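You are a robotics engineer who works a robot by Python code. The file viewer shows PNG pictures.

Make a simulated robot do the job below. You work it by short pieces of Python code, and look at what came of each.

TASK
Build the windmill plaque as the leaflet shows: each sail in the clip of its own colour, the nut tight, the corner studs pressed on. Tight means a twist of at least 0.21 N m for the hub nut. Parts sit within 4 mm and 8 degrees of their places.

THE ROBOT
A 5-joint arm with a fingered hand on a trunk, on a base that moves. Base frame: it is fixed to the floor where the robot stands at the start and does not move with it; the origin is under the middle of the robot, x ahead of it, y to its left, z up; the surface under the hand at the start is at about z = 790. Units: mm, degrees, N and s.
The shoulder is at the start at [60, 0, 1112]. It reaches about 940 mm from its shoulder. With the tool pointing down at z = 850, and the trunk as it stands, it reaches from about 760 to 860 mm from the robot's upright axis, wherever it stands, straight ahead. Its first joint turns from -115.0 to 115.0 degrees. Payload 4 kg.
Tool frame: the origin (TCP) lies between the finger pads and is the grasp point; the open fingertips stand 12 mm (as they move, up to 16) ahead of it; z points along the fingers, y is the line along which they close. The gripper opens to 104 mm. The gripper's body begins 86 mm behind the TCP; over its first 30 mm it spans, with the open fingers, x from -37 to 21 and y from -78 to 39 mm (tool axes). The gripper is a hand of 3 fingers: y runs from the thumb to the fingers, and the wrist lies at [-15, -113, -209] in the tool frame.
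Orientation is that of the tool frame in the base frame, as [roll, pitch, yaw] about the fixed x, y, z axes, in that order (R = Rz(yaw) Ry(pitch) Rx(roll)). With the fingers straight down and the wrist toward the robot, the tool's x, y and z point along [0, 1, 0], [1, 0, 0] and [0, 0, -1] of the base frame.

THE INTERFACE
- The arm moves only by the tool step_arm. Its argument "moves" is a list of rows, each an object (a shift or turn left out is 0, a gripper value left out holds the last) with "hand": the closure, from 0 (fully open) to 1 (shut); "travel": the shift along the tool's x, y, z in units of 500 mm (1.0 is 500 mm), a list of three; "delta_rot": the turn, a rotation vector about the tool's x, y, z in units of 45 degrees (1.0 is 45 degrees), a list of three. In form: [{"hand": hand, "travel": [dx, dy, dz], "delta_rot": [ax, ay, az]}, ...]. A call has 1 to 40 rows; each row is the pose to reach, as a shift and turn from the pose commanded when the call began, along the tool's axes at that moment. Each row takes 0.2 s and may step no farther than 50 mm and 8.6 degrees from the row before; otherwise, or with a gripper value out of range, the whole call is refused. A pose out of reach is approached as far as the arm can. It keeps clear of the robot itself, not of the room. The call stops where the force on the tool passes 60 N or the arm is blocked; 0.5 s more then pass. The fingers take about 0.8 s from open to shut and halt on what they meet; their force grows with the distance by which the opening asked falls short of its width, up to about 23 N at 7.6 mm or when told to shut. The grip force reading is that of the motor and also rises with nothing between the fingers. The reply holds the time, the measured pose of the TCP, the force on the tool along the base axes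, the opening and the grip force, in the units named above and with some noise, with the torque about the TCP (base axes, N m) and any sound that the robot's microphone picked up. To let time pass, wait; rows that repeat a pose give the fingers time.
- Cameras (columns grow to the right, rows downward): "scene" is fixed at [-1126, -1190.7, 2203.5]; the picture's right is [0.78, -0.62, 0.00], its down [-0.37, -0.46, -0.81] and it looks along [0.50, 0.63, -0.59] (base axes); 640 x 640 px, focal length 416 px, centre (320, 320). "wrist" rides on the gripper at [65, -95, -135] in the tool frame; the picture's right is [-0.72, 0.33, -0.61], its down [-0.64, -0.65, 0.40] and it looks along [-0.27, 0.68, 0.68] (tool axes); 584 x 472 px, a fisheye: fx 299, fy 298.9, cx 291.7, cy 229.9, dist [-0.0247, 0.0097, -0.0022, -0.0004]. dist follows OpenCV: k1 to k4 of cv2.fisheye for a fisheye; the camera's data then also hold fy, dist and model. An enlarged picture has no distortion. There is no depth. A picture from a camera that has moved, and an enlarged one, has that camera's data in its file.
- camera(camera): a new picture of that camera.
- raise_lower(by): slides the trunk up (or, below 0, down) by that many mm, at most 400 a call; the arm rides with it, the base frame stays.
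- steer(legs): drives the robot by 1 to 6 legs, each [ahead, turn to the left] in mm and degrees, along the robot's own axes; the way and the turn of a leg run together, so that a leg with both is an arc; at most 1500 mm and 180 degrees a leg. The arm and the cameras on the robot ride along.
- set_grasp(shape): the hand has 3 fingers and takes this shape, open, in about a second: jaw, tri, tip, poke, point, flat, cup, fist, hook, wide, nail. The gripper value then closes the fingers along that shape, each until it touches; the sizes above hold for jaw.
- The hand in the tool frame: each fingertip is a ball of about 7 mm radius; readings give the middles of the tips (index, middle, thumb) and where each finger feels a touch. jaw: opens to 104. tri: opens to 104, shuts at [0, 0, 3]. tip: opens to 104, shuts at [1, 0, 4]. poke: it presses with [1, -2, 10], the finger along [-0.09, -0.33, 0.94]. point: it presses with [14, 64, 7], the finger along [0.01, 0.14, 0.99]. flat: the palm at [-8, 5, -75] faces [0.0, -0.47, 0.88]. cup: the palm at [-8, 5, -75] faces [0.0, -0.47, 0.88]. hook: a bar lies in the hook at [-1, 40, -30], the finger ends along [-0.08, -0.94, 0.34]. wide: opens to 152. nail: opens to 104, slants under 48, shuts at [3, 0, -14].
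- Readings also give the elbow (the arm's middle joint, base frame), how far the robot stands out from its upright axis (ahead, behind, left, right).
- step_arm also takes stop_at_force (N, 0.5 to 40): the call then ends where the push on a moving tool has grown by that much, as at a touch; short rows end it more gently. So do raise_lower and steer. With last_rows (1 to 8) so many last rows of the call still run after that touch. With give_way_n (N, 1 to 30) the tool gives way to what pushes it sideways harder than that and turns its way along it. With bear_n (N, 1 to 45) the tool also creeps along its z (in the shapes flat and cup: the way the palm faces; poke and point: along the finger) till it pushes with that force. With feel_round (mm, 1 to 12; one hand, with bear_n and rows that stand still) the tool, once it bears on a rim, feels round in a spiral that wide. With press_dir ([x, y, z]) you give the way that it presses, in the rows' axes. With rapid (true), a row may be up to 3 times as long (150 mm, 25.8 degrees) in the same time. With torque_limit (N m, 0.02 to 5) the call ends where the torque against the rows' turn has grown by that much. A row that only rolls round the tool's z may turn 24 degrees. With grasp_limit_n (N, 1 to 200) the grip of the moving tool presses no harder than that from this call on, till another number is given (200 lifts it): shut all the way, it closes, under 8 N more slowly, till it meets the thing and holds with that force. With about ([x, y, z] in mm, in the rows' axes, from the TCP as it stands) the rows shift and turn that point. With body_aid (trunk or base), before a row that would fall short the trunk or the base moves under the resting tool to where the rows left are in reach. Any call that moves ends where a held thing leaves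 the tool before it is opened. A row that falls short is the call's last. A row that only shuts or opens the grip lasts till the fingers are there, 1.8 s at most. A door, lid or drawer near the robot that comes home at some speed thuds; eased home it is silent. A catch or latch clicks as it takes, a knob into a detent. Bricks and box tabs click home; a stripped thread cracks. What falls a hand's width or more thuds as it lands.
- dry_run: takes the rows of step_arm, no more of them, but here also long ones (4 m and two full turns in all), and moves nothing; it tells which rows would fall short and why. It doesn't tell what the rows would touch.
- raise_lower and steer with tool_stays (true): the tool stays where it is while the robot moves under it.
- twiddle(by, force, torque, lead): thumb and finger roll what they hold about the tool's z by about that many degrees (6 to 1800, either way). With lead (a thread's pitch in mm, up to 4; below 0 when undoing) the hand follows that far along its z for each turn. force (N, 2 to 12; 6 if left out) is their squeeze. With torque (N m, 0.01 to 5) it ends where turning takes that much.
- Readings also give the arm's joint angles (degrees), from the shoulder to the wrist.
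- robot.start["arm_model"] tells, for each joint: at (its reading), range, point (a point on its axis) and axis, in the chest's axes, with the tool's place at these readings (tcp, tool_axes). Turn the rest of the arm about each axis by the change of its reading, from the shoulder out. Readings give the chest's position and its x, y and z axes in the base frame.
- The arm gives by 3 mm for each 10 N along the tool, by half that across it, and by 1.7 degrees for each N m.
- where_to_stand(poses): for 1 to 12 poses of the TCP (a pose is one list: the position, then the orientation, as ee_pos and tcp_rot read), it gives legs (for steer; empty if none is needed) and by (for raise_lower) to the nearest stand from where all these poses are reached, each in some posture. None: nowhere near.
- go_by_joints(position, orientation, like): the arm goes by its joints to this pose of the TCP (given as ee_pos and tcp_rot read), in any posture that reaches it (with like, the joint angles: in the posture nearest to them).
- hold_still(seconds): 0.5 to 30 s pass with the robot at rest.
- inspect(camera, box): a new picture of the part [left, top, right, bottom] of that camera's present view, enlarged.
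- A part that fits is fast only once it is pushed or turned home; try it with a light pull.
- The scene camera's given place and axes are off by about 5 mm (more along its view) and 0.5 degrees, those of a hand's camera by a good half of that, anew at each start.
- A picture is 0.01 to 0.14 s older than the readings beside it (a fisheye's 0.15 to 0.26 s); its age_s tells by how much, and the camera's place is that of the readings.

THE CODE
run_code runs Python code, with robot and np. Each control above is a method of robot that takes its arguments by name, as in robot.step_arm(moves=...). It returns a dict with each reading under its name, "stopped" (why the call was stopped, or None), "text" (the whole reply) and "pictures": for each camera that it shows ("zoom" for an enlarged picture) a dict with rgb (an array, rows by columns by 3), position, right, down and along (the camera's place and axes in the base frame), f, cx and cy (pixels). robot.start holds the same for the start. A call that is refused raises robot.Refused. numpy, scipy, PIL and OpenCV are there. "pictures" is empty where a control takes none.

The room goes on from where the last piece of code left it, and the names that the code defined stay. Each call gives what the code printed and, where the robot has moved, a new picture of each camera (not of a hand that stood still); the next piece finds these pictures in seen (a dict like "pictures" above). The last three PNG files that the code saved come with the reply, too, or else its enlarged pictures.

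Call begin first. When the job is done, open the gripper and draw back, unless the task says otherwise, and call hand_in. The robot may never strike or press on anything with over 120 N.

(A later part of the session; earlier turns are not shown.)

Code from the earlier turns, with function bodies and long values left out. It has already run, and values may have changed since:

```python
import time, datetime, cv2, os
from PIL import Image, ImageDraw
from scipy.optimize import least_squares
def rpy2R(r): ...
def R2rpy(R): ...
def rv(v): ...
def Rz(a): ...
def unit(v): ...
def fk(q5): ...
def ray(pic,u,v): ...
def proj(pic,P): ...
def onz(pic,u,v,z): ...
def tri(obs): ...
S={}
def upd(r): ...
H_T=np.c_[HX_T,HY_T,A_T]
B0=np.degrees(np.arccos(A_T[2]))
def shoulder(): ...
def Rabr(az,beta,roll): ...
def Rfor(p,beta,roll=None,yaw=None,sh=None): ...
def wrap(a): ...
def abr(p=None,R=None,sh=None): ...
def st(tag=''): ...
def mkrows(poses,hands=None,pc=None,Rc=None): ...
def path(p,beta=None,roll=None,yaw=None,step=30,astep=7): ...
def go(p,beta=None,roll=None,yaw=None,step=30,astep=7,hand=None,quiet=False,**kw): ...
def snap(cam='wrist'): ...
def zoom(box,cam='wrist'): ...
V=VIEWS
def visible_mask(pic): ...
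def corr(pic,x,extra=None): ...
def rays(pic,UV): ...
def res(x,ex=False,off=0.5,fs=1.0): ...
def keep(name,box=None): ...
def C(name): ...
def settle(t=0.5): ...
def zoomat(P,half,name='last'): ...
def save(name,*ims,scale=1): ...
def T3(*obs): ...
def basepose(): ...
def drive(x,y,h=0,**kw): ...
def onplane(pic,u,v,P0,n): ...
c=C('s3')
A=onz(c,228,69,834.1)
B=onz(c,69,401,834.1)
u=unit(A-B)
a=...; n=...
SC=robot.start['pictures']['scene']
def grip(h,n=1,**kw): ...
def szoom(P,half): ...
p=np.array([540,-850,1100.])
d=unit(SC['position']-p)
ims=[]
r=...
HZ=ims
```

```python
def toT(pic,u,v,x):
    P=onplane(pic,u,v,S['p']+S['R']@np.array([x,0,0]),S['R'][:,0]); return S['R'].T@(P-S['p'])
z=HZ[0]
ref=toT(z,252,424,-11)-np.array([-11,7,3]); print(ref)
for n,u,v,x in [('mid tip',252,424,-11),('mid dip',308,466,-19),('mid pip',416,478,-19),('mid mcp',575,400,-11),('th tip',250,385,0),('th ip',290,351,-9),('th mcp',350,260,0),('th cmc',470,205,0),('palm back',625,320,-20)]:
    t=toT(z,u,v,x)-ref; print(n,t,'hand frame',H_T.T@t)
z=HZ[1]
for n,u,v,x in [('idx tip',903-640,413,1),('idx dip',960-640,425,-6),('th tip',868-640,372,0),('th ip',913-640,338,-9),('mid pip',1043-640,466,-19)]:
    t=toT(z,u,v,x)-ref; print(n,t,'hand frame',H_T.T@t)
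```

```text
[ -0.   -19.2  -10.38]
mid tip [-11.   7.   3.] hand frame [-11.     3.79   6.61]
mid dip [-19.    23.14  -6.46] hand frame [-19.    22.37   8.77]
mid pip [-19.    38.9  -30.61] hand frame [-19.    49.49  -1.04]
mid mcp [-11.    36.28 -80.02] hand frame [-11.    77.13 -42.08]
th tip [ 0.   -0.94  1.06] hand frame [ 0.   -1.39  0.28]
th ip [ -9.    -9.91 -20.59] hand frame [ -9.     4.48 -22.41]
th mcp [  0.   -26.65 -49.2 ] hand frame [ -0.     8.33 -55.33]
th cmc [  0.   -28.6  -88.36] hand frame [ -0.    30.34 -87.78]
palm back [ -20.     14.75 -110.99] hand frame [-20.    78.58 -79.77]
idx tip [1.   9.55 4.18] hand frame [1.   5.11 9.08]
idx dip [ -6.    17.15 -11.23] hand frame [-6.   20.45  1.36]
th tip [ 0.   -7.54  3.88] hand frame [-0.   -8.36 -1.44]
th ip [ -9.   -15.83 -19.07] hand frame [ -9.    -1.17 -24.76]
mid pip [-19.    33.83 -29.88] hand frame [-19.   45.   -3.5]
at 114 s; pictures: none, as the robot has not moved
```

```python
from scipy.ndimage import map_coordinates, gaussian_filter
def seg(a,b,n=None,trim=0.08):
    a=np.array(a,float);b=np.array(b,float); n=n or max(3,int(np.linalg.norm(b-a)/1.5))
    t=np.linspace(trim,1-trim,n)[:,None]; return np.c_[a+t*(b-a),np.tile(unit(b-a),(n,1))]
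def arc(c,r,a0=0,a1=360,n=60):
    a=np.radians(np.linspace(a0,a1,n,endpoint=False)); return np.c_[c[0]+r*np.cos(a),c[1]+r*np.sin(a),np.full(n,c[2]),-np.sin(a),np.cos(a),np.zeros(n)]
def xf(E,R,t): return np.c_[E[:,:3]@R.T+t,E[:,3:]@R.T]
def prj2(pic,E):
    u=proj(pic,E[:,:3]); t=proj(pic,E[:,:3]+0.2*E[:,3:])-u; t/=np.linalg.norm(t,axis=1)[:,None]+1e-12
    return u,np.c_[-t[:,1],t[:,0]]
def findedges(pic,E,R,thr=2.5,mask=None):
    if '_g' not in pic: pic['_g']=gaussian_filter(np.sqrt(pic['rgb'].astype(float)/255)*255,(0.8,0.8,0))
    g=pic['_g']; u,n=prj2(pic,E); s=np.arange(-R-1,R+1.01,0.5); t=np.c_[n[:,1],-n[:,0]]
    prof=0
    for k in(-1.5,0,1.5):
        X=u[:,None,:]+s[None,:,None]*n[:,None,:]+k*t[:,None,:]-0.5
        prof=prof+np.stack([map_coordinates(g[...,c],[X[...,1],X[...,0]],order=1,mode='nearest') for c in range(3)],-1)/3
    G=np.linalg.norm(prof[:,2:]-prof[:,:-2],axis=2)/np.sqrt(3); ss=s[1:-1]
    pk=np.zeros_like(G,bool); pk[:,1:-1]=(G[:,1:-1]>=G[:,:-2])&(G[:,1:-1]>G[:,2:])
    sc=np.where(pk&(G>thr),np.minimum(G,12)**0.7*np.exp(-0.5*(ss/(0.6*R))**2),0); i=sc.argmax(1); ar=np.arange(len(i)); ok=sc[ar,i]>0
    i=np.clip(i,1,len(ss)-2); a,b,c=G[ar,i-1],G[ar,i],G[ar,i+1]; d=ss[i]+0.5*np.clip(0.5*(a-c)/np.minimum(a-2*b+c,-1e-9),-1,1)
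    h,w=g.shape[:2]; ok&=(u[:,0]>2)&(u[:,0]<w-2)&(u[:,1]>2)&(u[:,1]<h-2)
    if mask is not None: ok&=mask(pic,E)
    return u+d[:,None]*n,n,ok
def fit(model,x0,pics,free=None,Rs=(12,8,5,3,2),prior=None,thr=2.5,mask=None):
    x=np.array(x0,float); free=list(range(len(x))) if free is None else list(free); x00=x.copy()
    for R in Rs:
        M=[findedges(p,model(x,p),R,thr,mask) for p in pics]
        def f(y):
            z=x.copy(); z[free]=y
            o=[(((proj(p,model(z,p)[:,:3])-q)*n).sum(1))[ok] for p,(q,n,ok) in zip(pics,M)]
            if prior is not None: o.append(((z-x00)/np.array(prior))[free])
            return np.concatenate(o)
        s=least_squares(f,x[free],loss='cauchy',f_scale=max(0.6,R/4),diff_step=None); x[free]=s.x
    r=f(s.x); N=sum(len(m[2]) for m in M)
    return x,dict(n=N,inl=round(float((np.abs(r)<1.0).sum()/N),2),med=round(float(np.median(np.abs(r))),2))
def over(pic,E,col=(0,255,0),im=None):
    im=pic['rgb'].copy() if im is None else im
    for u,v in proj(pic,E[:,:3]):
        if 0<=u<im.shape[1] and 0<=v<im.shape[0]: cv2.circle(im,(int((u-0.5)*16),int((v-0.5)*16)),14,col,-1,cv2.LINE_AA,4)
    return im
# hub: x,y,ztop,yaw, rboss, hole half, dz disc, rdisc, slot half, slot r in
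def hubE(d):
    rb,hh,dz,rd,sh,ri=d; E=[arc([0,0,0],rb,n=48)]
    for k in range(4): E.append(xf(seg([hh,-hh,0],[hh,hh,0],8),Rz(90*k),0))
    for k in range(12):
        E.append(xf(np.vstack([seg([ri+2,sh,-dz],[rd,sh,-dz],7),seg([ri+2,-sh,-dz],[rd,-sh,-dz],7),seg([ri,-sh,-dz],[ri,sh,-dz],2,0.3),arc([0,0,-dz],rd,6,27,6)]),Rz(30*k),0))
    return np.vstack(E)
def hubM(x,p): return xf(hubE(x[4:10]),Rz(x[3]),x[:3])
h1=C('h1'); h0=C('h0')
for z in (826,822,818):
    print(z,[onz(h1,u-584,v,z)[:2] for u,v in [(918,112),(917,474),(717,298),(1101,290),(918,196),(810,297)]])
print([onz(h1,u-584,v,838)[:2] for u,v in [(895,248),(973,289),(932,361),(853,322),(820,305),(1003,305)]])
print(T3(('h0',857-584,126),('h1',1075-584,205)),T3(('h0',730-584,169),('h1',1005-584,132)),T3(('h0',730-584,169),('h1',910-584,112)))
```

```text
826 [array([ 580.53, -548.12]), array([ 507.  , -574.42]), array([ 530.9 , -524.72]), array([ 556.93, -597.66]), array([ 563.72, -554.18]), array([ 536.61, -541.31])]
822 [array([ 580.43, -547.96]), array([ 505.81, -574.65]), array([ 530.06, -524.22]), array([ 556.48, -598.24]), array([ 563.36, -554.12]), array([ 535.86, -541.06])]
818 [array([ 580.32, -547.81]), array([ 504.62, -574.89]), array([ 529.22, -523.72]), array([ 556.03, -598.82]), array([ 563.01, -554.06]), array([ 535.1, -540.8])]
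[array([ 553.33, -553.81]), array([ 550.23, -571.05]), array([ 533.64, -568.49]), array([ 536.6 , -551.37]), array([ 537.94, -544.36]), array([ 548.96, -577.88])]
[ 572.01 -579.41  845.77    4.72] [ 578.72 -558.93  834.93    8.21] [ 580.29 -547.41  822.29    1.04]
at 114 s; pictures: none, as the robot has not moved
```

```python
upd(robot.set_grasp(shape='jaw'))
go([540,-640,1000],20,0)
go([530,-620,900],37,0); settle()
h2=zoomat([544,-561,825],65,'h2')
x0=[543.4,-561.2,838,-9.8,17.6,8.7,16,39.4,1.8,21]
x,info=fit(hubM,x0,[h1,h2],Rs=(14,10,6,4,3,2)); print(x,info)
HUBD=x[4:].copy()
save('a.png',over(h1,hubM(x,0)),over(h2,hubM(x,0)))
HUB0=x.copy()
```

```text
go t 118.5 p [ 542. -639. 1002.] abr [-22.99  19.8   -0.17   0.15] F [-0.1  0.6 -0.4] T [0.   0.01 0.  ] w 97.3 gf 0.0 q [ 20.7  12.4 117.7  30.1   0.2] base [  63.6 -474.1   -2.2] cz 1112.2  
go t 119.8 p [ 530.3 -620.2  898.8] abr [-21.17  37.1   -0.11  -0.08] F [-0.1  0.   0. ] T [0.03 0.03 0.02] w 97.3 gf 0.2 q [ 19.1  19.3 137.6 -13.9   0. ] base [  63.6 -474.1   -2.2] cz 1112.3  
[ 543.19 -561.16  838.01  -10.14   17.58    8.34   15.71   39.48    1.79   21.43] {'n': 688, 'inl': 0.67, 'med': 0.47}
at 120 s; pictures: scene, wrist, a.png
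```

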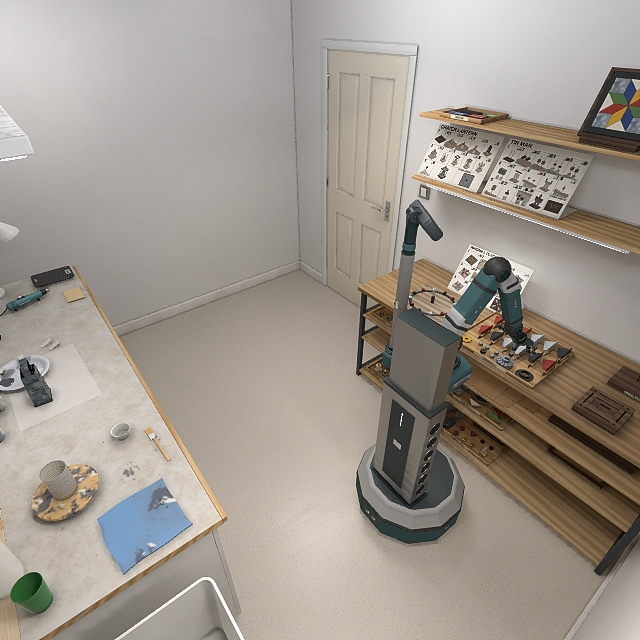

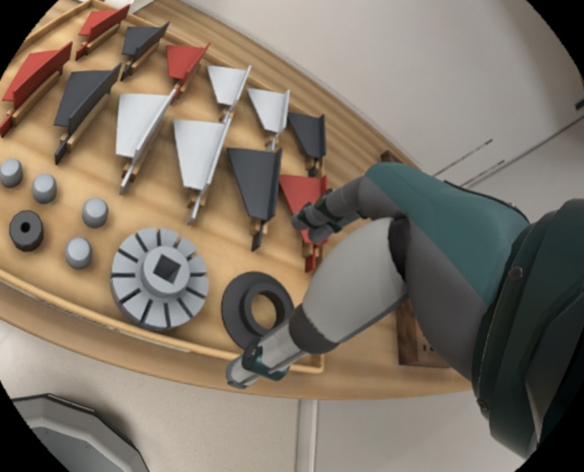

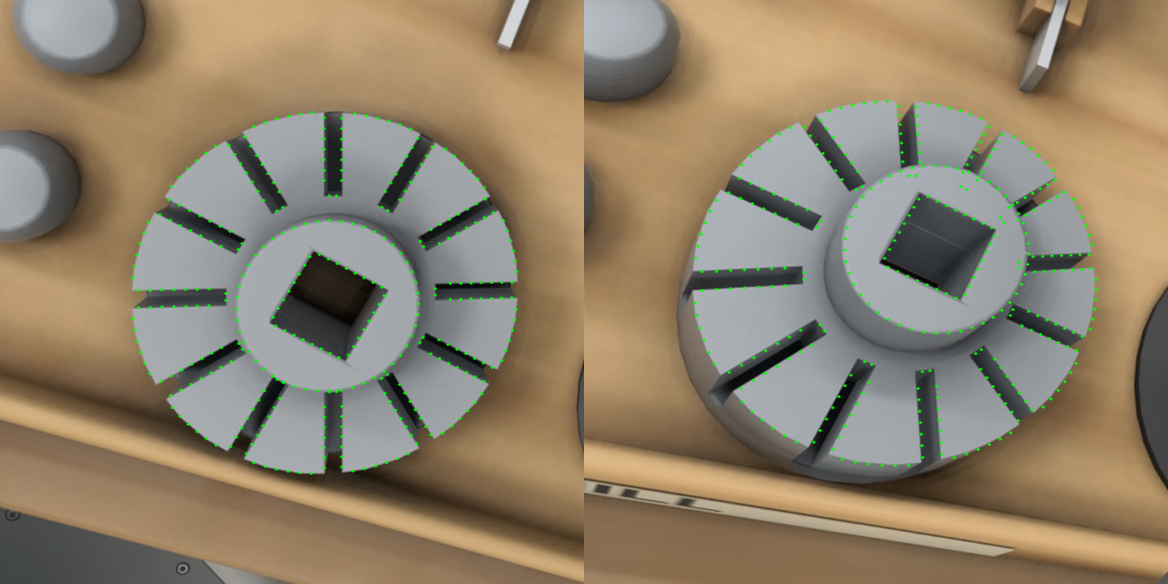

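```python
def Rman():
    az,b,r,_=abr(); return Rfor(S['p'],b,r)
_mk=mkrows
def mkrows(poses,hands=None,pc=None,Rc=None):
    return _mk(poses,hands,pc,Rman() if Rc is None else Rc)
def rel(d,db=0,dyaw=None,droll=0,**kw):
    az,b,r,_=abr(); kw.setdefault('quiet',True)
    if dyaw is not None: return go(S['p']+np.array(d,float),b+db,yaw=az+r+dyaw,**kw)
    return go(S['p']+np.array(d,float),b+db,r+droll,**kw)
pic0=keep('full'); c=proj(pic0,[544,-561,825])[0]; BOX=[c[0]-65,c[1]-65,c[0]+65,c[1]+65]
ref=keep('r0',BOX); p00=S['p'].copy(); cum=np.zeros(3); xx=HUB0.copy()
x00,_=fit(hubM,HUB0,[ref],free=[0,1,2,3],Rs=(8,4,2))
xx=x00.copy()
for d in [(0.3,0,0),(0.3,0,0),(0.3,0,0),(-0.3,0,0),(-0.3,0,0),(-0.3,0,0),(0,0.5,0),(0,0.5,0),(0,0.5,0),(0,-0.5,0),(0,-0.5,0),(0,-0.5,0),(0,0,5),(0,0,-5),(0,0,0)]:
    rel(d); settle(); cum+=d
    pic=keep('r1',BOX)
    for k in('position','right','down','along'): pic[k]=ref[k]
    xx,info=fit(hubM,x00-np.r_[cum,np.zeros(7)],[pic],free=[0,1,2,3],Rs=(8,4,2))
    print(cum,'vision',(x00-xx)[:4],'read',S['p']-p00,info['med'])
```

```text
[0.3 0.  0. ] vision [ 0.   -0.01  0.   -0.  ] read [0.1 0.  0.1] 0.19
[0.6 0.  0. ] vision [-0.03  0.06 -1.17  0.  ] read [ 0.5 -0.1 -0.8] 0.18
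[0.9 0.  0. ] vision [-0.53 -0.71 -1.25 -0.02] read [ 0.4 -1.6 -0.5] 0.17
[0.6 0.  0. ] vision [-0.5  -0.71 -1.27 -0.02] read [ 0.4 -1.6 -0.5] 0.18
[0.3 0.  0. ] vision [-0.48 -0.62 -0.33 -0.02] read [-0.3  0.5  0.7] 0.17
[-0.  0.  0.] vision [-0.46 -0.63 -0.36 -0.02] read [-0.3  0.5  0.7] 0.17
[-0.   0.5  0. ] vision [-0.46 -0.63 -0.37 -0.02] read [-0.3  0.5  0.7] 0.16
[-0.  1.  0.] vision [-0.55  0.15 -0.49 -0.  ] read [-0.4  0.2 -0.2] 0.18
[-0.   1.5  0. ] vision [-0.54  0.15 -0.48 -0.  ] read [-0.4  0.2 -0.2] 0.18
[-0.  1.  0.] vision [-1.29  0.82 -0.52  0.01] read [-1.3 -0.6 -0.6] 0.17
[-0.   0.5  0. ] vision [-1.3   0.82 -0.52  0.01] read [-1.3 -0.6 -0.6] 0.17
[-0.  0.  0.] vision [-1.1  -0.61 -0.65 -0.02] read [-1.5 -1.  -0.1] 0.17
[-0.  0.  5.] vision [-0.95 -0.58  4.14 -0.02] read [-1.  -0.5  4.8] 0.17
[-0.  0.  0.] vision [-1.06 -0.42 -0.88 -0.02] read [-2.   0.   0.4] 0.18
[-0.  0.  0.] vision [-1.04 -0.43 -0.86 -0.02] read [-2.   0.   0.4] 0.19
at 149 s; pictures: scene, wrist, 218_zoom.png, 221_zoom.png, 224_zoom.png
```

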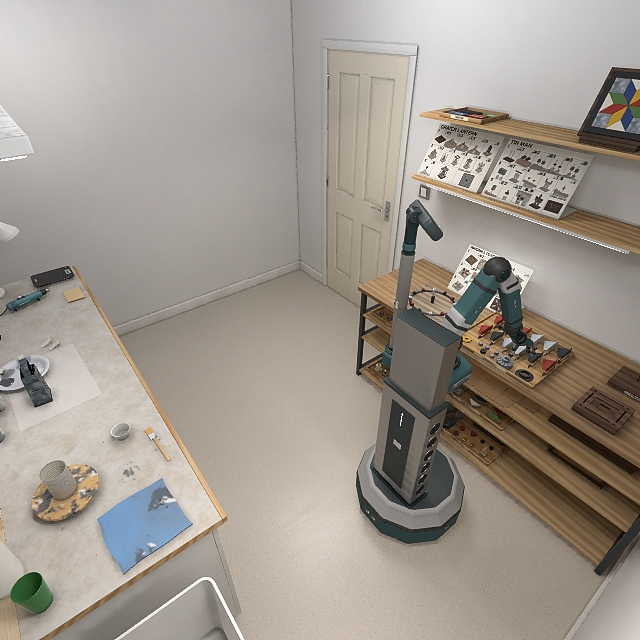

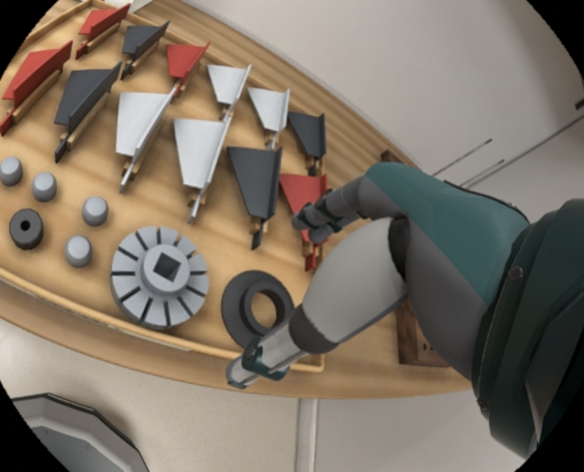

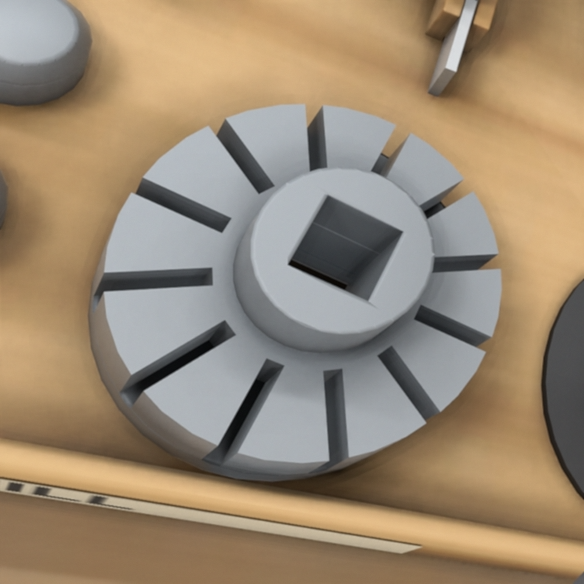

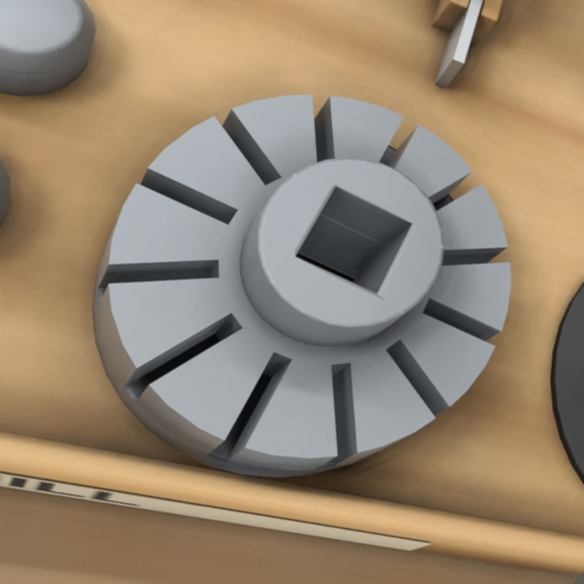

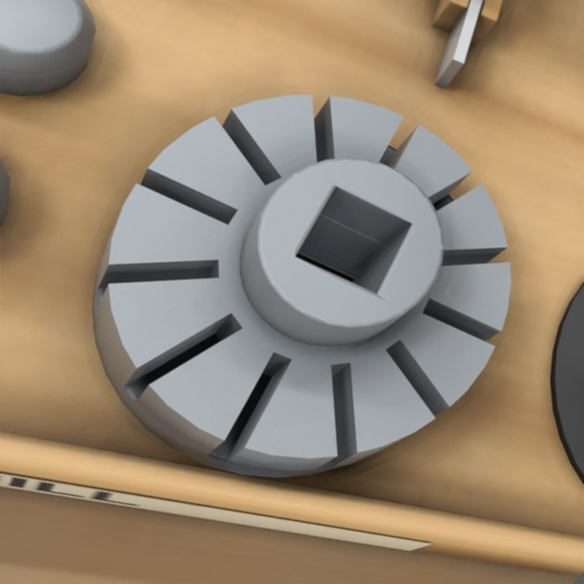

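```python
def tiny(): Image.fromarray(np.zeros((8,8,3),np.uint8)).save('n.png')
def trunk(by,**kw):
    r=upd(robot.raise_lower(by=float(by),**kw))
    if r['stopped']: st('trunk')
    return r
cum=(x00-xx)[:3].copy(); base0=cum.copy()
for d in [5,-2,-1,-0.5,-1.5,20,-20]:
    try: trunk(d)
    except robot.Refused as e: print(d,e); continue
    settle(); cum[2]+=d
    pic=keep('r1',BOX)
    for k in('position','right','down','along'): pic[k]=ref[k]
    xx,info=fit(hubM,x00-np.r_[cum,np.zeros(7)],[pic],free=[0,1,2,3],Rs=(8,4,2))
    print(cum-base0,'vision',(x00-xx)[:3]-base0,'read',S['p']-p00,S['cp'],info['med'])
trunk(60)
go([543.2,-561.2,900],B0,0,hand=0.4); settle(); st()
h3=zoomat([544,-561,825],70,'h3')
x,info=fit(hubM,HUB0,[h3],free=[0,1,2,3]); print(x,info); print(S['r']['fingertips'])
save('a.png',over(h3,hubM(x,0)))
```

```text
[0. 0. 5.] vision [0.15 0.04 4.81] read [-1.  -1.4  5.1] [  58.8 -474.3 1116.2] 0.17
[0. 0. 3.] vision [0.08 0.17 3.2 ] read [-1.4  0.6  4.1] [  58.8 -474.3 1116.2] 0.17
[0. 0. 2.] vision [-0.5  -0.61  2.07] read [-2.2 -0.9  2.9] [  58.8 -474.3 1116.2] 0.16
[0.  0.  1.5] vision [-0.49 -0.6   2.12] read [-2.2 -0.9  2.9] [  58.8 -474.3 1116.2] 0.17
[0. 0. 0.] vision [-0.26 -0.49 -0.26] read [-3.3 -1.5 -0.5] [  59.6 -475.3 1112.2] 0.18
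[ 0.  0. 20.] vision [-0.25 -0.35 19.89] read [-2.1 -1.3 20.6] [  59.1 -474.9 1131.6] 0.15
[0. 0. 0.] vision [-0.13 -0.25  0.17] read [-0.2 -1.7  0. ] [  59.9 -473.7 1114.3] 0.18
go t 166.8 p [ 541.5 -562.2  896.8] abr [-13.35  36.9    0.38  -0.09] F [ 0.1 -0.3  0.1] T [-0.03  0.03  0.  ] w 64.5 gf 0.5 q [ 11.3  30.5 137.  -24.4  -0.4] base [  63.6 -474.1   -2.2] cz 1172.8  
 t 167.3 p [ 541.6 -562.8  898.1] abr [-13.49  37.     0.35   0.01] F [ 0.2  0.1 -0.4] T [ 0.   -0.02  0.02] w 63.0 gf 0.0 q [ 11.2  30.5 137.  -24.5  -0.3] base [  63.6 -474.1   -2.2] cz 1172.7  
[ 543.25 -561.02  836.79  -10.12   17.58    8.34   15.71   39.48    1.79   21.43] {'n': 344, 'inl': 0.79, 'med': 0.13}
[[6.0, 38.7, 3.8], [-11.4, 39.0, 4.2], [0.2, -39.0, 2.6]]
at 167 s; pictures: scene, wrist, a.png
```

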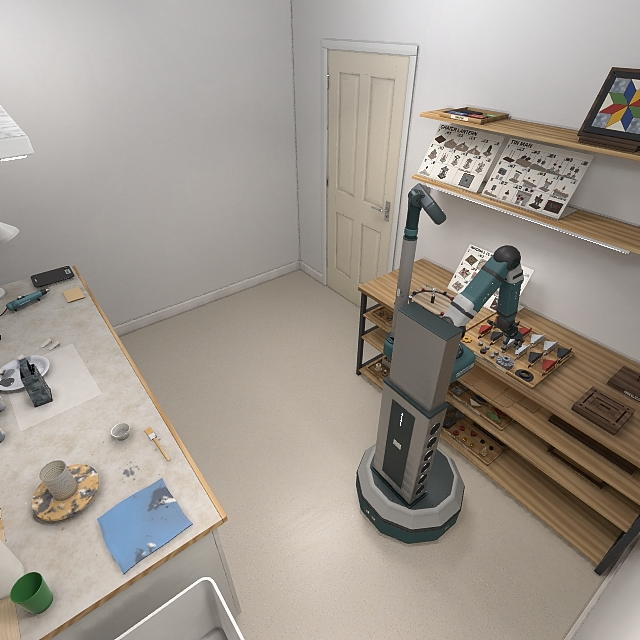

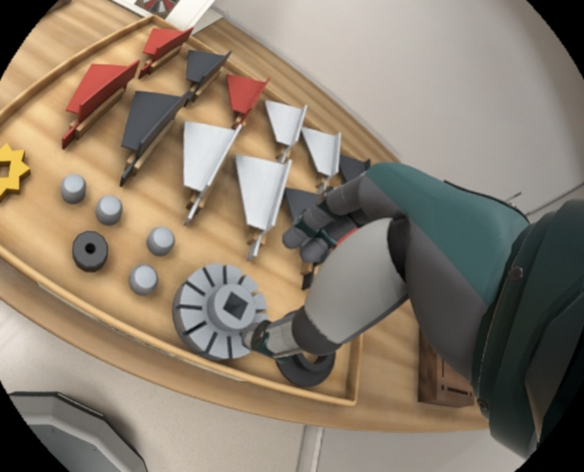

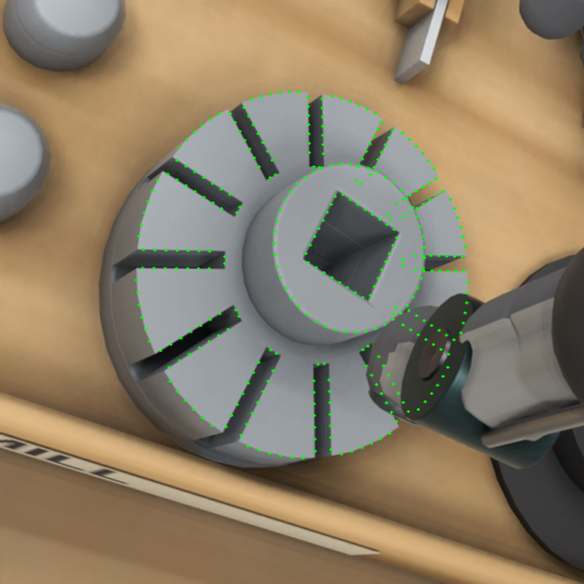

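```python
def tipsover(pic,im=None):
    im=pic['rgb'].copy() if im is None else im
    for t in S['r']['fingertips']:
        P=S['p']+S['R']@np.array(t); u,v=proj(pic,P)[0]; d=(P-pic['position'])@pic['along']
        cv2.circle(im,(int(u),int(v)),int(7*pic['f']/d),(255,255,0),1,cv2.LINE_AA)
    return im
c=np.array([543.25,-561.05,834.5])
tp=c-S['R']@np.array([-2.5,0.7,0])
go(tp+[0,0,18],B0,0); 
go(tp,B0,0,stop_at_force=6); settle(); st()
h=zoomat(S['p']+[0,0,-5],80,'h4')
x,info=fit(hubM,HUB0,[h],free=[0,1,2,3]); print(x[:4],info,'in tool',S['R'].T@(x[:3]-S['p']))
save('a.png',tipsover(h,over(h,hubM(x,0))))
```

```text
go t 168.2 p [ 545.5 -558.   853.1] abr [-12.71  36.9   -0.23  -0.17] F [ 0.4 -0.5  0.7] T [-0.02  0.01  0.  ] w 63.0 gf 0.0 q [ 10.6  39.2 134.5 -30.5   0.2] base [  63.6 -474.1   -2.2] cz 1172.7  
go t 169.5 p [ 543.7 -559.7  835. ] abr [-13.05  37.4    0.04   0.03] F [0.1 0.5 0.1] T [-0.01 -0.02 -0.03] w 63.0 gf 0.1 q [ 10.9  42.9 133.7 -33.8  -0.1] base [  63.6 -474.1   -2.2] cz 1172.7  
 t 170.0 p [ 544.  -559.7  836.7] abr [-13.12  37.4    0.03   0.15] F [ 0.6 -0.6  1.1] T [ 0.01  0.02 -0.01] w 63.0 gf 0.1 q [ 10.8  42.8 133.7 -33.8   0. ] base [  63.6 -474.1   -2.2] cz 1172.7  
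[ 543.59 -562.4   836.7    -9.98] {'n': 344, 'inl': 0.57, 'med': 0.22} in tool [-2.73  0.21  0.  ]
at 170 s; pictures: scene, wrist, a.png
```

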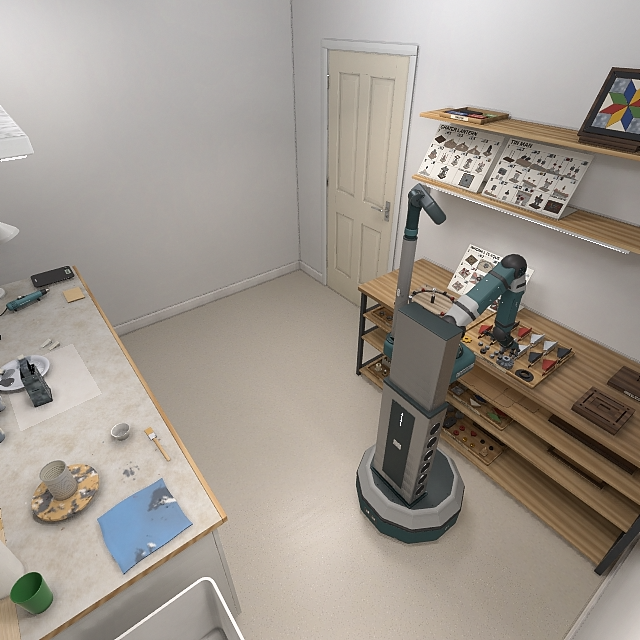

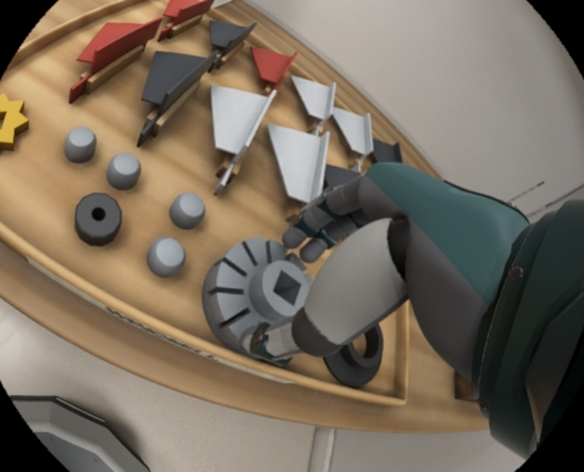

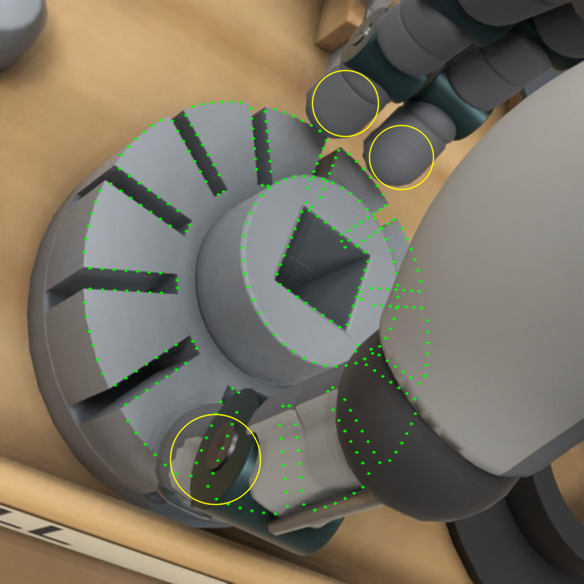

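```python
trunk(-3,stop_at_force=5)
r=grip(1.0,1,grasp_limit_n=16); r=grip(1.0,2); st(); print(r['text'])
trunk(15); settle(); st()
trunk(60); settle(); st()
def toolpic(pic):
    q=dict(pic); R=pic['tR']; q['position']=R.T@(pic['position']-pic['tp'])
    for k in('right','down','along'): q[k]=R.T@pic[k]
    return q
DOWN=np.array([[0,1,0],[1,0,0],[0,0,-1.]])   # tool axes <-> level frame (x=tool y, y=tool x, z up)
def levelpic(pic,M=DOWN):
    q=toolpic(pic)
    for k in('position','right','down','along'): q[k]=M@q[k]
    return q
def hub6(x,p): return xf(hubE(HUBD),rv([x[4],x[5],0])@Rz(x[3]),x[:3])
h=levelpic(zoomat(S['p']+[0,0,-5],80,'h5'))
xh,info=fit(hub6,[0.5,-2.7,3,3,0,0],[h],Rs=(16,10,6,4,2)); print(xh,info)
save('a.png',over(h,hub6(xh,0)))
```

```text
t 173.4 p [ 543.6 -559.6  832. ] abr [-13.15  37.4    0.14   0.23] F [-0.2  0.5 -0.1] T [-0.01 -0.02  0.01] w 27.6 gf 16.6 q [ 10.8  43.3 133.5 -34.2   0. ] base [  63.6 -474.1   -2.2] cz 1172.7  
time_s: 173.4
ee_pos: [543.6, -559.6, 832.0]
tcp_rot: [179.6, -0.1, 77.1]
contact_force: [-0.2, 0.5, -0.1]
mean force: [-0.21, 0.22, -0.31]
ft_torque: [-0.01, -0.02, 0.01]
width: 27.6
gripper_force: 16.6
shape: jaw
fingertips: [[5.3, 17.8, 4.7], [-10.0, 20.2, 4.4], [-0.5, -23.7, 3.2]]
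touch: [[4.1, 14.3, 3.9], [-8.7, 16.5, 3.5], [0.5, -18.7, 3.5]]
joint angles: [10.8, 43.3, 0.0, 133.5, 0.0, -34.2, 0.0]
elbow: [372.8, -532.2, 1392.7]
joints allow a turn about the tool's z of: [0.0, 0.0]
trunk travel left (down, up): [-682.0, 308.0]
robot x, y, heading: [63.6, -474.1, -2.2]
stands out: [543.0, 286.0, 326.0, 326.0]
chest position: [59.5, -474.6, 1172.7]
chest axes: [[0.9993, -0.0381, -0.0001], [0.0381, 0.9993, -0.0001], [0.0001, 0.0001, 1.0]]
 t 174.8 p [ 543.3 -558.9  847.4] abr [-13.02  37.4   -0.05   0.09] F [ 0.3  0.6 -1. ] T [ 0.01 -0.01  0.02] w 26.4 gf 15.9 q [ 10.8  42.8 133.7 -33.8   0. ] base [  63.6 -474.1   -2.2] cz 1183.8  
 t 176.7 p [ 543.5 -558.2  908.2] abr [-12.85  37.4   -0.1    0.05] F [-0.4 -0.5 -0.8] T [ 0.02 -0.04 -0.02] w 26.4 gf 16.2 q [ 10.8  42.7 133.7 -33.7   0. ] base [  63.6 -474.1   -2.2] cz 1244.2  
[ 0.32 -3.09  3.07  0.41 -0.54  0.14] {'n': 344, 'inl': 0.56, 'med': 0.16}
at 177 s; pictures: scene, wrist, a.png
```

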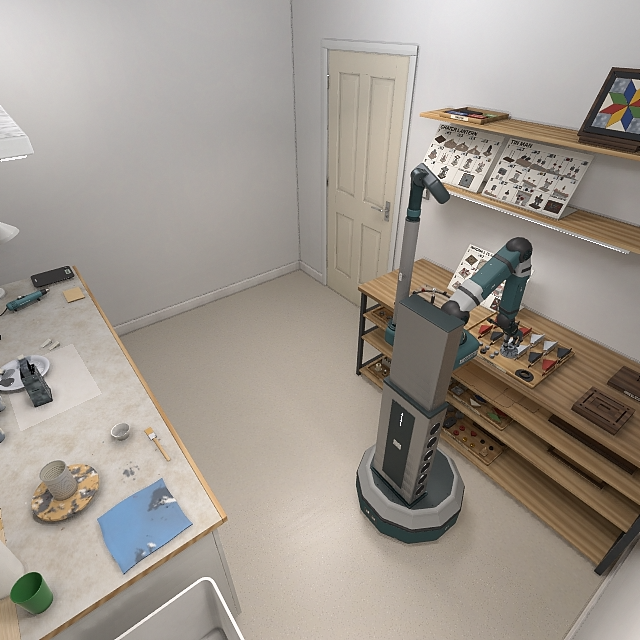

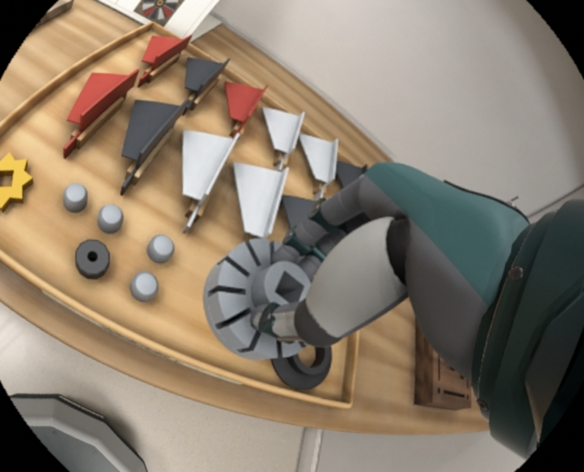

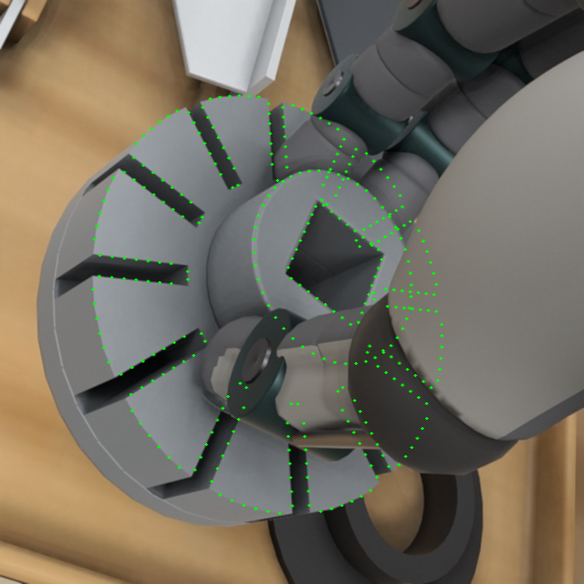

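```python
go([560,-490,1010],B0,0)
drive(60,-40,0)
upd(robot.steer(legs=[[60,0]])); st()
go([650,-70,975],B0,0); settle()
def clipE(d):
    ri,ro,re,so,si=d
    return np.vstack([seg([ri,so,0],[ro,so,0],6),seg([ri,-so,0],[ro,-so,0],6),seg([ri,si,0],[ro,si,0],6),seg([ri,-si,0],[ro,-si,0],6),seg([re,-so,0],[re,so,0],5)])
def postE(h=7.5): return np.vstack([xf(seg([h,-h,0],[h,h,0],8,0.15),Rz(90*k),0) for k in range(4)])
def plaqM(x,p):
    E=[xf(clipE(x[4:9]),Rz(30*k),0) for k in range(12)]+[xf(postE(x[10]),np.eye(3),[0,0,x[9]])]
    return xf(np.vstack(E),Rz(x[3]),x[:3])
PL0=np.array([679,2.2,829.3,3.9,119,135,139,6.1,1.9,29.7,7.5])
a=zoomat([690,60,829],95,'pl1')
x,info=fit(plaqM,PL0,[a],free=[0,1,2,3],Rs=(12,8,5,3,2)); print(x,info)
save('a.png',over(a,plaqM(x,0)),scale=1.5)
```

```text
go t 178.0 p [ 562.  -490.7 1008.1] abr [-3.68 36.5   0.04 -0.1 ] F [-1.  -0.8 -0.7] T [-0.03  0.02  0.01] w 26.4 gf 16.6 q [  1.6  24.1 135.8 -16.5  -0.1] base [  63.6 -474.1   -2.2] cz 1244.2  
drive t 188.5 p [ 562.7  -38.  1007.9] abr [-2.32 36.5   0.02  0.01] F [ 0.3 -0.6 -0.1] T [0.03 0.   0.02] w 25.5 gf 16.0 q [  1.6  24.1 135.8 -16.5   0. ] base [ 62.  -32.9  -0.8] cz 1242.7  
 t 189.9 p [ 621.4  -38.1 1008.6] abr [-2.04 36.5  -0.21 -0.15] F [-0.3  0.2 -1.7] T [-0.03  0.01  0.  ] w 25.4 gf 15.6 q [  1.6  24.1 135.8 -16.5   0. ] base [118.6 -32.8  -0.8] cz 1243.0  
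go t 190.8 p [651.  -69.7 973.1] abr [-5.9  37.1   0.14 -0.02] F [ 0.  -1.1 -1.5] T [-0.01 -0.03  0.  ] w 25.9 gf 16.0 q [  5.2  32.6 129.7 -19.4  -0.1] base [118.6 -32.8  -0.8] cz 1243.8  
[680.21   1.7  828.16   4.29 119.   135.   139.     6.1    1.9   29.7    7.5 ] {'n': 380, 'inl': 0.35, 'med': 0.48}
at 191 s; pictures: scene, wrist, a.png
```

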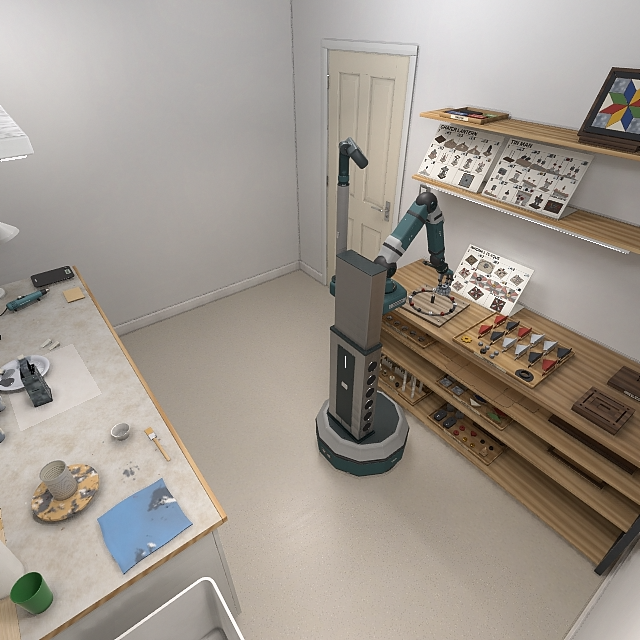

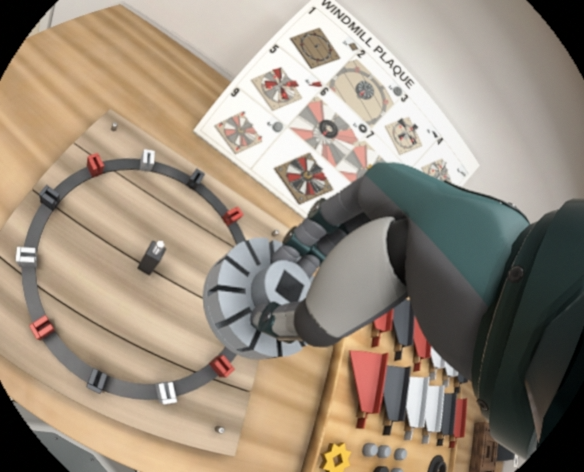

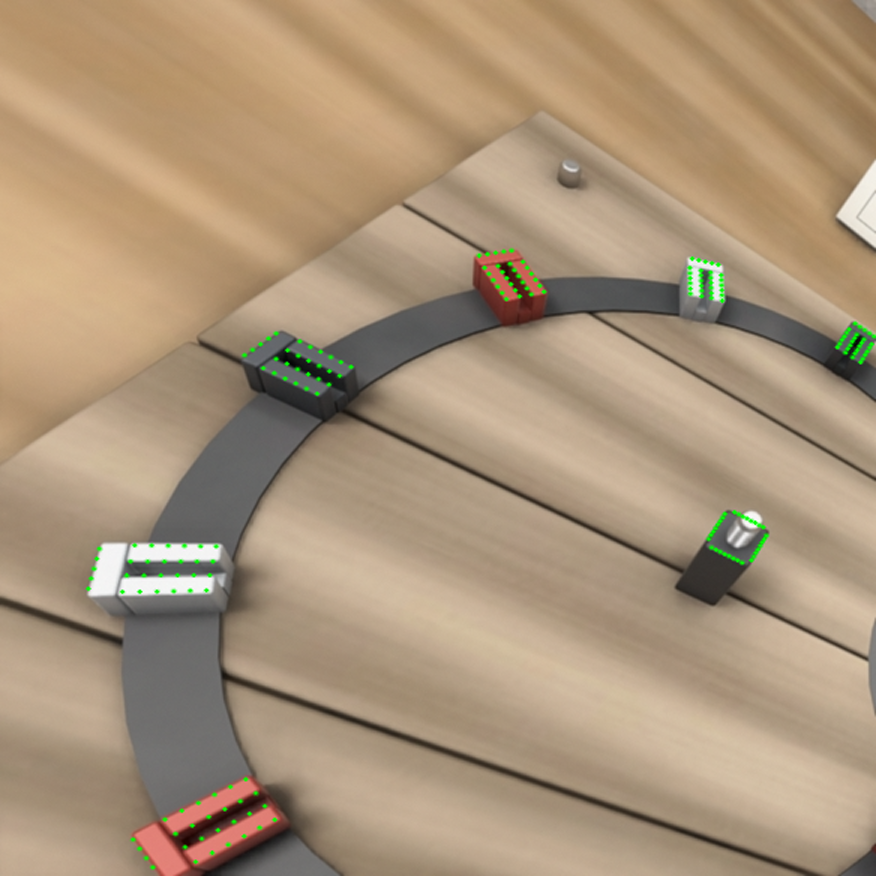

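```python
def tiles(Ps,half):
    full=keep('full'); out=[]
    for i,P in enumerate(Ps):
        c=np.clip(proj(full,P)[0],[half,half],[584-half,472-half])
        out.append(keep('tile%d'%i,[c[0]-half,c[1]-half,c[0]+half,c[1]+half]))
    return out
def clipP(k,x=None,r=128):
    x=PL if x is None else x; a=np.radians(x[3]+30*k); return np.array([x[0]+r*np.cos(a),x[1]+r*np.sin(a),x[2]])
PL=x.copy()
T=tiles([clipP(0.5),clipP(2.5),clipP(4.5),clipP(6.5),[680,2,850]],52)
def plaqM2(x,p):
    return xf(plaqM(np.r_[0,0,0,0,x[4:11]],p),rv([x[11],x[12],0])@Rz(x[3]),x[:3])
x,info=fit(plaqM2,np.r_[PL,0,0],T,free=[0,1,2,3,6,7,8,9,10],Rs=(8,5,3,2)); print(x,info)
save('a.png',over(T[1],plaqM2(x,0)),over(T[3],plaqM2(x,0)))
PL=x[:11].copy()
```

```text
[ 598.54    2.81 1020.02    4.66  119.    135.     44.31    2.1     0.85    9.26    2.49    0.      0.  ] {'n': 1900, 'inl': 0.05, 'med': 0.21}
at 191 s; pictures: a.png
```

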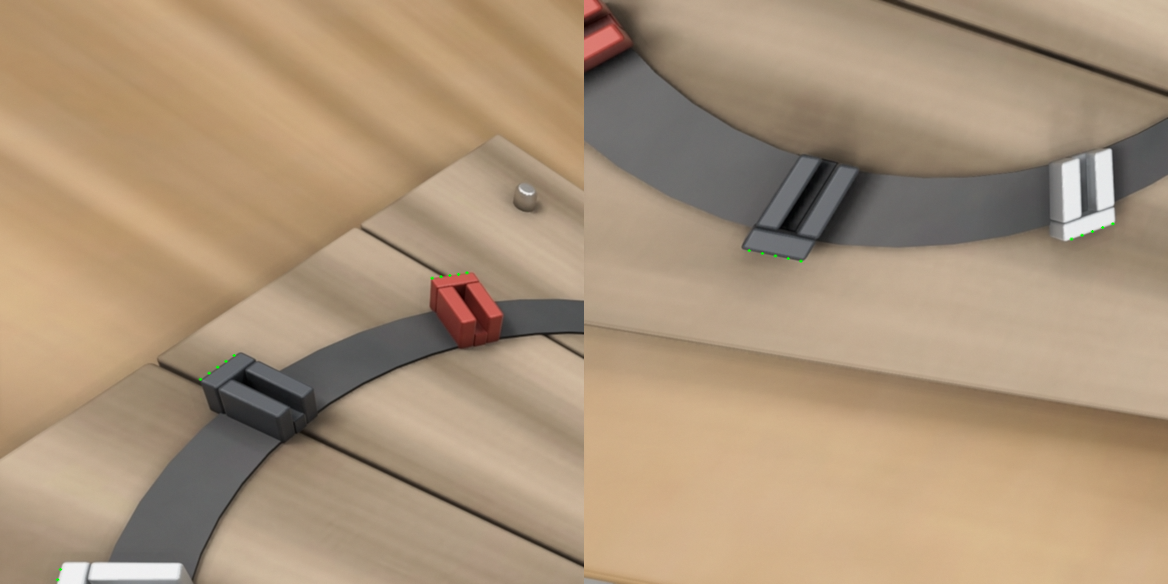

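```python
PL=np.array([680.2,1.7,828.7,4.29,119,135,139,6.1,1.9,29.7,7.5])
x,info=fit(plaqM2,np.r_[PL,0,0],T,free=[0,1,3,6,7,8,9,10],Rs=(8,5,3,2)); print(x,info)
PL=x[:11].copy()
for nm in (('a0post','a0clip'),('a1post','a1clip')):
    y,info=fit(plaqM2,x,[C(n) for n in nm],free=[0,1,2,3],Rs=(16,10,5,3,2)); print(y[:4],info)
save('a.png',over(T[1],plaqM2(x,0)),over(T[4],plaqM2(x,0)))
# floor of clip, from the near black clip
print('peg',onz(T[1],525,189,823))
def plaq_look(Ps,half=52,free=(0,1,2,3)):
    T=tiles(Ps,half); x,info=fit(plaqM2,np.r_[PL,0,0],T,free=list(free),Rs=(16,10,5,3,2)); return x,info,T
hc=DOWN.T@xh[:3]
tp=np.array([PL[0],PL[1],935])-Rfor(np.array([PL[0],PL[1],935]),B0,0)@hc
go([tp[0],tp[1],960],B0,0); go(tp,B0,0); settle(); st()
x,info,T=plaq_look([clipP(0.5),clipP(2.5),clipP(4.5),clipP(6.5)]); print(x[:4],info)
def hubnow(x0):
    h=levelpic(zoomat(S['p']+[0,0,-5],80,'h5')); xh,info=fit(hub6,x0,[h],Rs=(10,6,4,2))
    R=S['R']@DOWN.T@rv([xh[4],xh[5],0])@Rz(xh[3]); c=S['p']+S['R']@DOWN.T@xh[:3]
    print('hub in hand',xh,info,'top',c,'bottom',c-R[:,2]*41,'yaw',np.degrees(np.arctan2(R[1,0],R[0,0])),'tilt',np.degrees(R[:2,2]))
    return xh,c,R
xh,c,R=hubnow(xh)
```

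```text
[680.15   1.6  828.7    4.38 119.   135.   138.86   6.81   2.08  28.71   7.68   0.     0.  ] {'n': 1900, 'inl': 0.14, 'med': 0.27}
[680.     1.52 828.43   4.37] {'n': 760, 'inl': 0.14, 'med': 0.27}
[679.4    2.54 828.12   4.26] {'n': 760, 'inl': 0.1, 'med': 0.36}
peg [798.59 141.64 823.  ]
go t 192.3 p [679.8   4.9 958.9] abr [ 3.03 37.   -0.26 -0.2 ] F [ 0.2  0.8 -0.2] T [0.   0.01 0.  ] w 25.9 gf 15.8 q [ -3.6  37.2 123.7 -18.1   0. ] base [118.6 -32.8  -0.8] cz 1243.8  
go t 192.9 p [680.    3.9 934. ] abr [ 2.89 37.   -0.15 -0.12] F [-0.5 -0.3 -1.4] T [ 0.05 -0.01  0.  ] w 25.9 gf 16.0 q [ -3.7  41.6 122.4 -21.1   0.1] base [118.6 -32.8  -0.8] cz 1243.8  
 t 193.4 p [678.3   5.5 933.3] abr [ 3.14 37.1  -0.35 -0.27] F [-0.2  0.4 -1.1] T [ 0.02 -0.02 -0.01] w 25.9 gf 16.3 q [ -3.7  41.5 122.6 -21.3   0.1] base [118.6 -32.8  -0.8] cz 1243.8  
[680.99   3.09 829.34   4.33] {'n': 1520, 'inl': 0.15, 'med': 0.4}
hub in hand [ 1.1  -3.7   4.4   0.76 -0.16  0.16] {'n': 344, 'inl': 0.57, 'med': 0.18} top [679.56   1.86 937.7 ] bottom [679.52   1.74 896.7 ] yaw 3.4579966213141144 tilt [0.06 0.16]
at 193 s; pictures: scene, wrist, a.png
```

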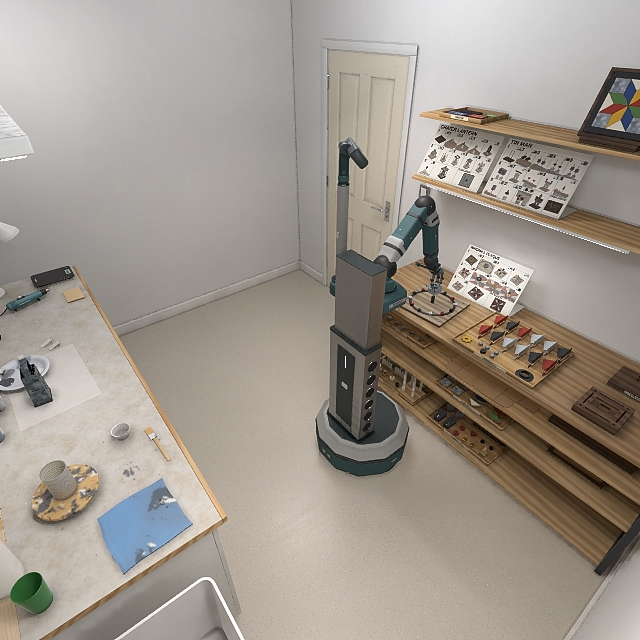

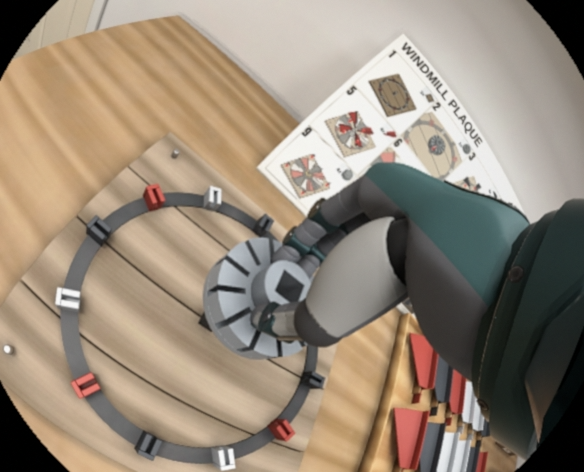

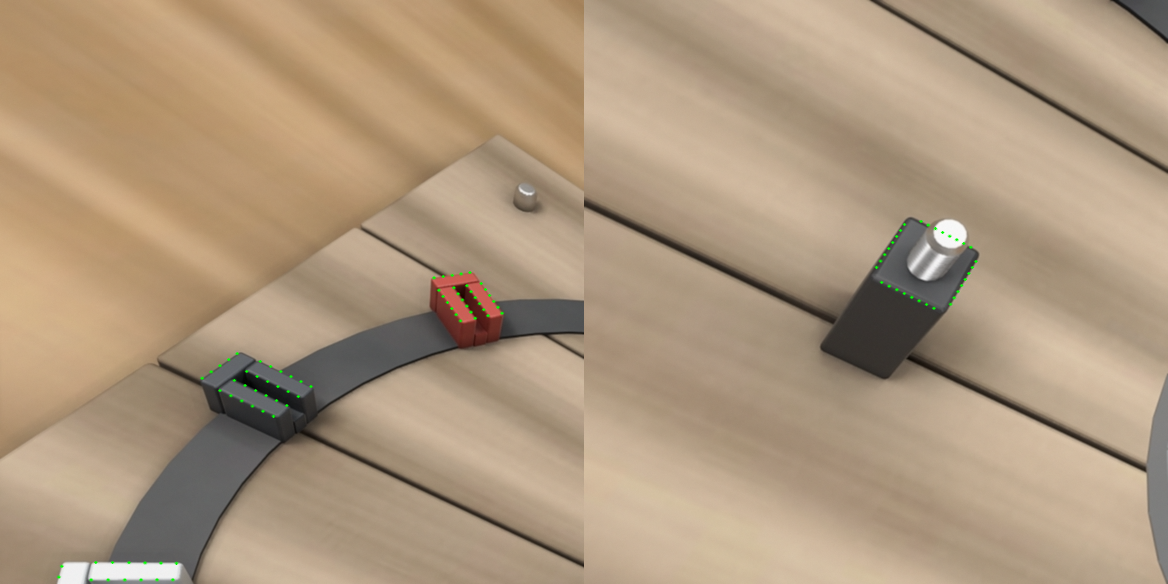

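```python
upd(robot.steer(legs=[[0,-6.5]])); st()
go([680.3,5.5,933],B0,0)
go([680.3,5.5,917],B0,0); settle(); st()
for i in range(4):
    x,info,T=plaq_look([clipP(0.5),clipP(2.5),clipP(4.5),clipP(6.5)]); print(x[:4],info)
    xh,c,R=hubnow(xh)
    e=x[:2]-(c-R[:,2]*41)[:2]; print('err',e)
    if np.abs(e).max()<0.4: break
    rel([e[0],e[1],0]); settle()
tiny()
```

```text
t 195.0 p [679.7 -59.  932.1] abr [-3.57 37.1   0.34  0.  ] F [ 0.4 -0.5 -1.2] T [-0.04 -0.02  0.01] w 25.9 gf 15.9 q [ -3.7  41.6 122.5 -21.2  -0.3] base [120.5 -35.4  -7.5] cz 1243.8  
go t 196.0 p [681.6   4.9 934.3] abr [ 3.78 36.9  -0.   -0.13] F [ 0.3 -0.3 -0.9] T [0. 0. 0.] w 25.9 gf 15.2 q [-10.9  41.5 121.8 -20.2   0. ] base [120.5 -35.4  -7.6] cz 1243.8  
go t 196.6 p [680.2   7.1 917.4] abr [ 4.03 36.9  -0.27 -0.2 ] F [ 0.2  0.2 -0.4] T [-0.02 -0.01 -0.02] w 25.9 gf 15.9 q [-11.1  44.3 121.2 -22.3   0.2] base [120.5 -35.4  -7.6] cz 1243.8  
 t 197.1 p [679.9   7.1 917.4] abr [ 4.06 36.9  -0.29 -0.22] F [-0.3  0.2 -0.3] T [ 0.01 -0.02  0.01] w 25.9 gf 15.9 q [-11.1  44.3 121.2 -22.4   0.2] base [120.5 -35.4  -7.6] cz 1243.8  
[679.52   2.24 828.24   4.27] {'n': 1520, 'inl': 0.14, 'med': 0.33}
hub in hand [ 4.61 -5.55  0.09 -1.94 -3.    1.82] {'n': 344, 'inl': 0.2, 'med': 0.78} top [684.86   1.86 917.49] bottom [683.63  -0.37 876.57] yaw 1.7108048210470632 tilt [1.72 3.11]
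err [-4.11  2.61]
[681.1   2.2 827.7   4.3] {'n': 1520, 'inl': 0.14, 'med': 0.38}
hub in hand [ 2.94 -4.12  0.11 -1.41 -6.5  -1.77] {'n': 344, 'inl': 0.24, 'med': 0.79} top [678.43   4.51 917.21] bottom [679.96  -0.03 876.49] yaw 2.8966117255571873 tilt [-2.13  6.35]
err [1.14 2.24]
[680.72  -0.19 828.56   4.3 ] {'n': 1520, 'inl': 0.04, 'med': 0.8}
hub in hand [ 2.5  -2.53 -0.05 -2.96 -8.91 -2.04] {'n': 344, 'inl': 0.17, 'med': 1.06} top [679.79   7.67 916.54] bottom [681.64   1.51 876.05] yaw 1.5257829320259377 tilt [-2.59  8.61]
err [-0.92 -1.7 ]
[680.46   3.11 827.8    4.27] {'n': 1520, 'inl': 0.14, 'med': 0.48}
hub in hand [ 0.4  -1.78  3.81  0.51 -0.19  0.32] {'n': 344, 'inl': 0.58, 'med': 0.17} top [675.03   6.95 920.11] bottom [674.74   6.79 879.11] yaw 4.711883837863433 tilt [0.4  0.23]
err [ 5.72 -3.69]
at 201 s; pictures: scene, wrist, n.png
```

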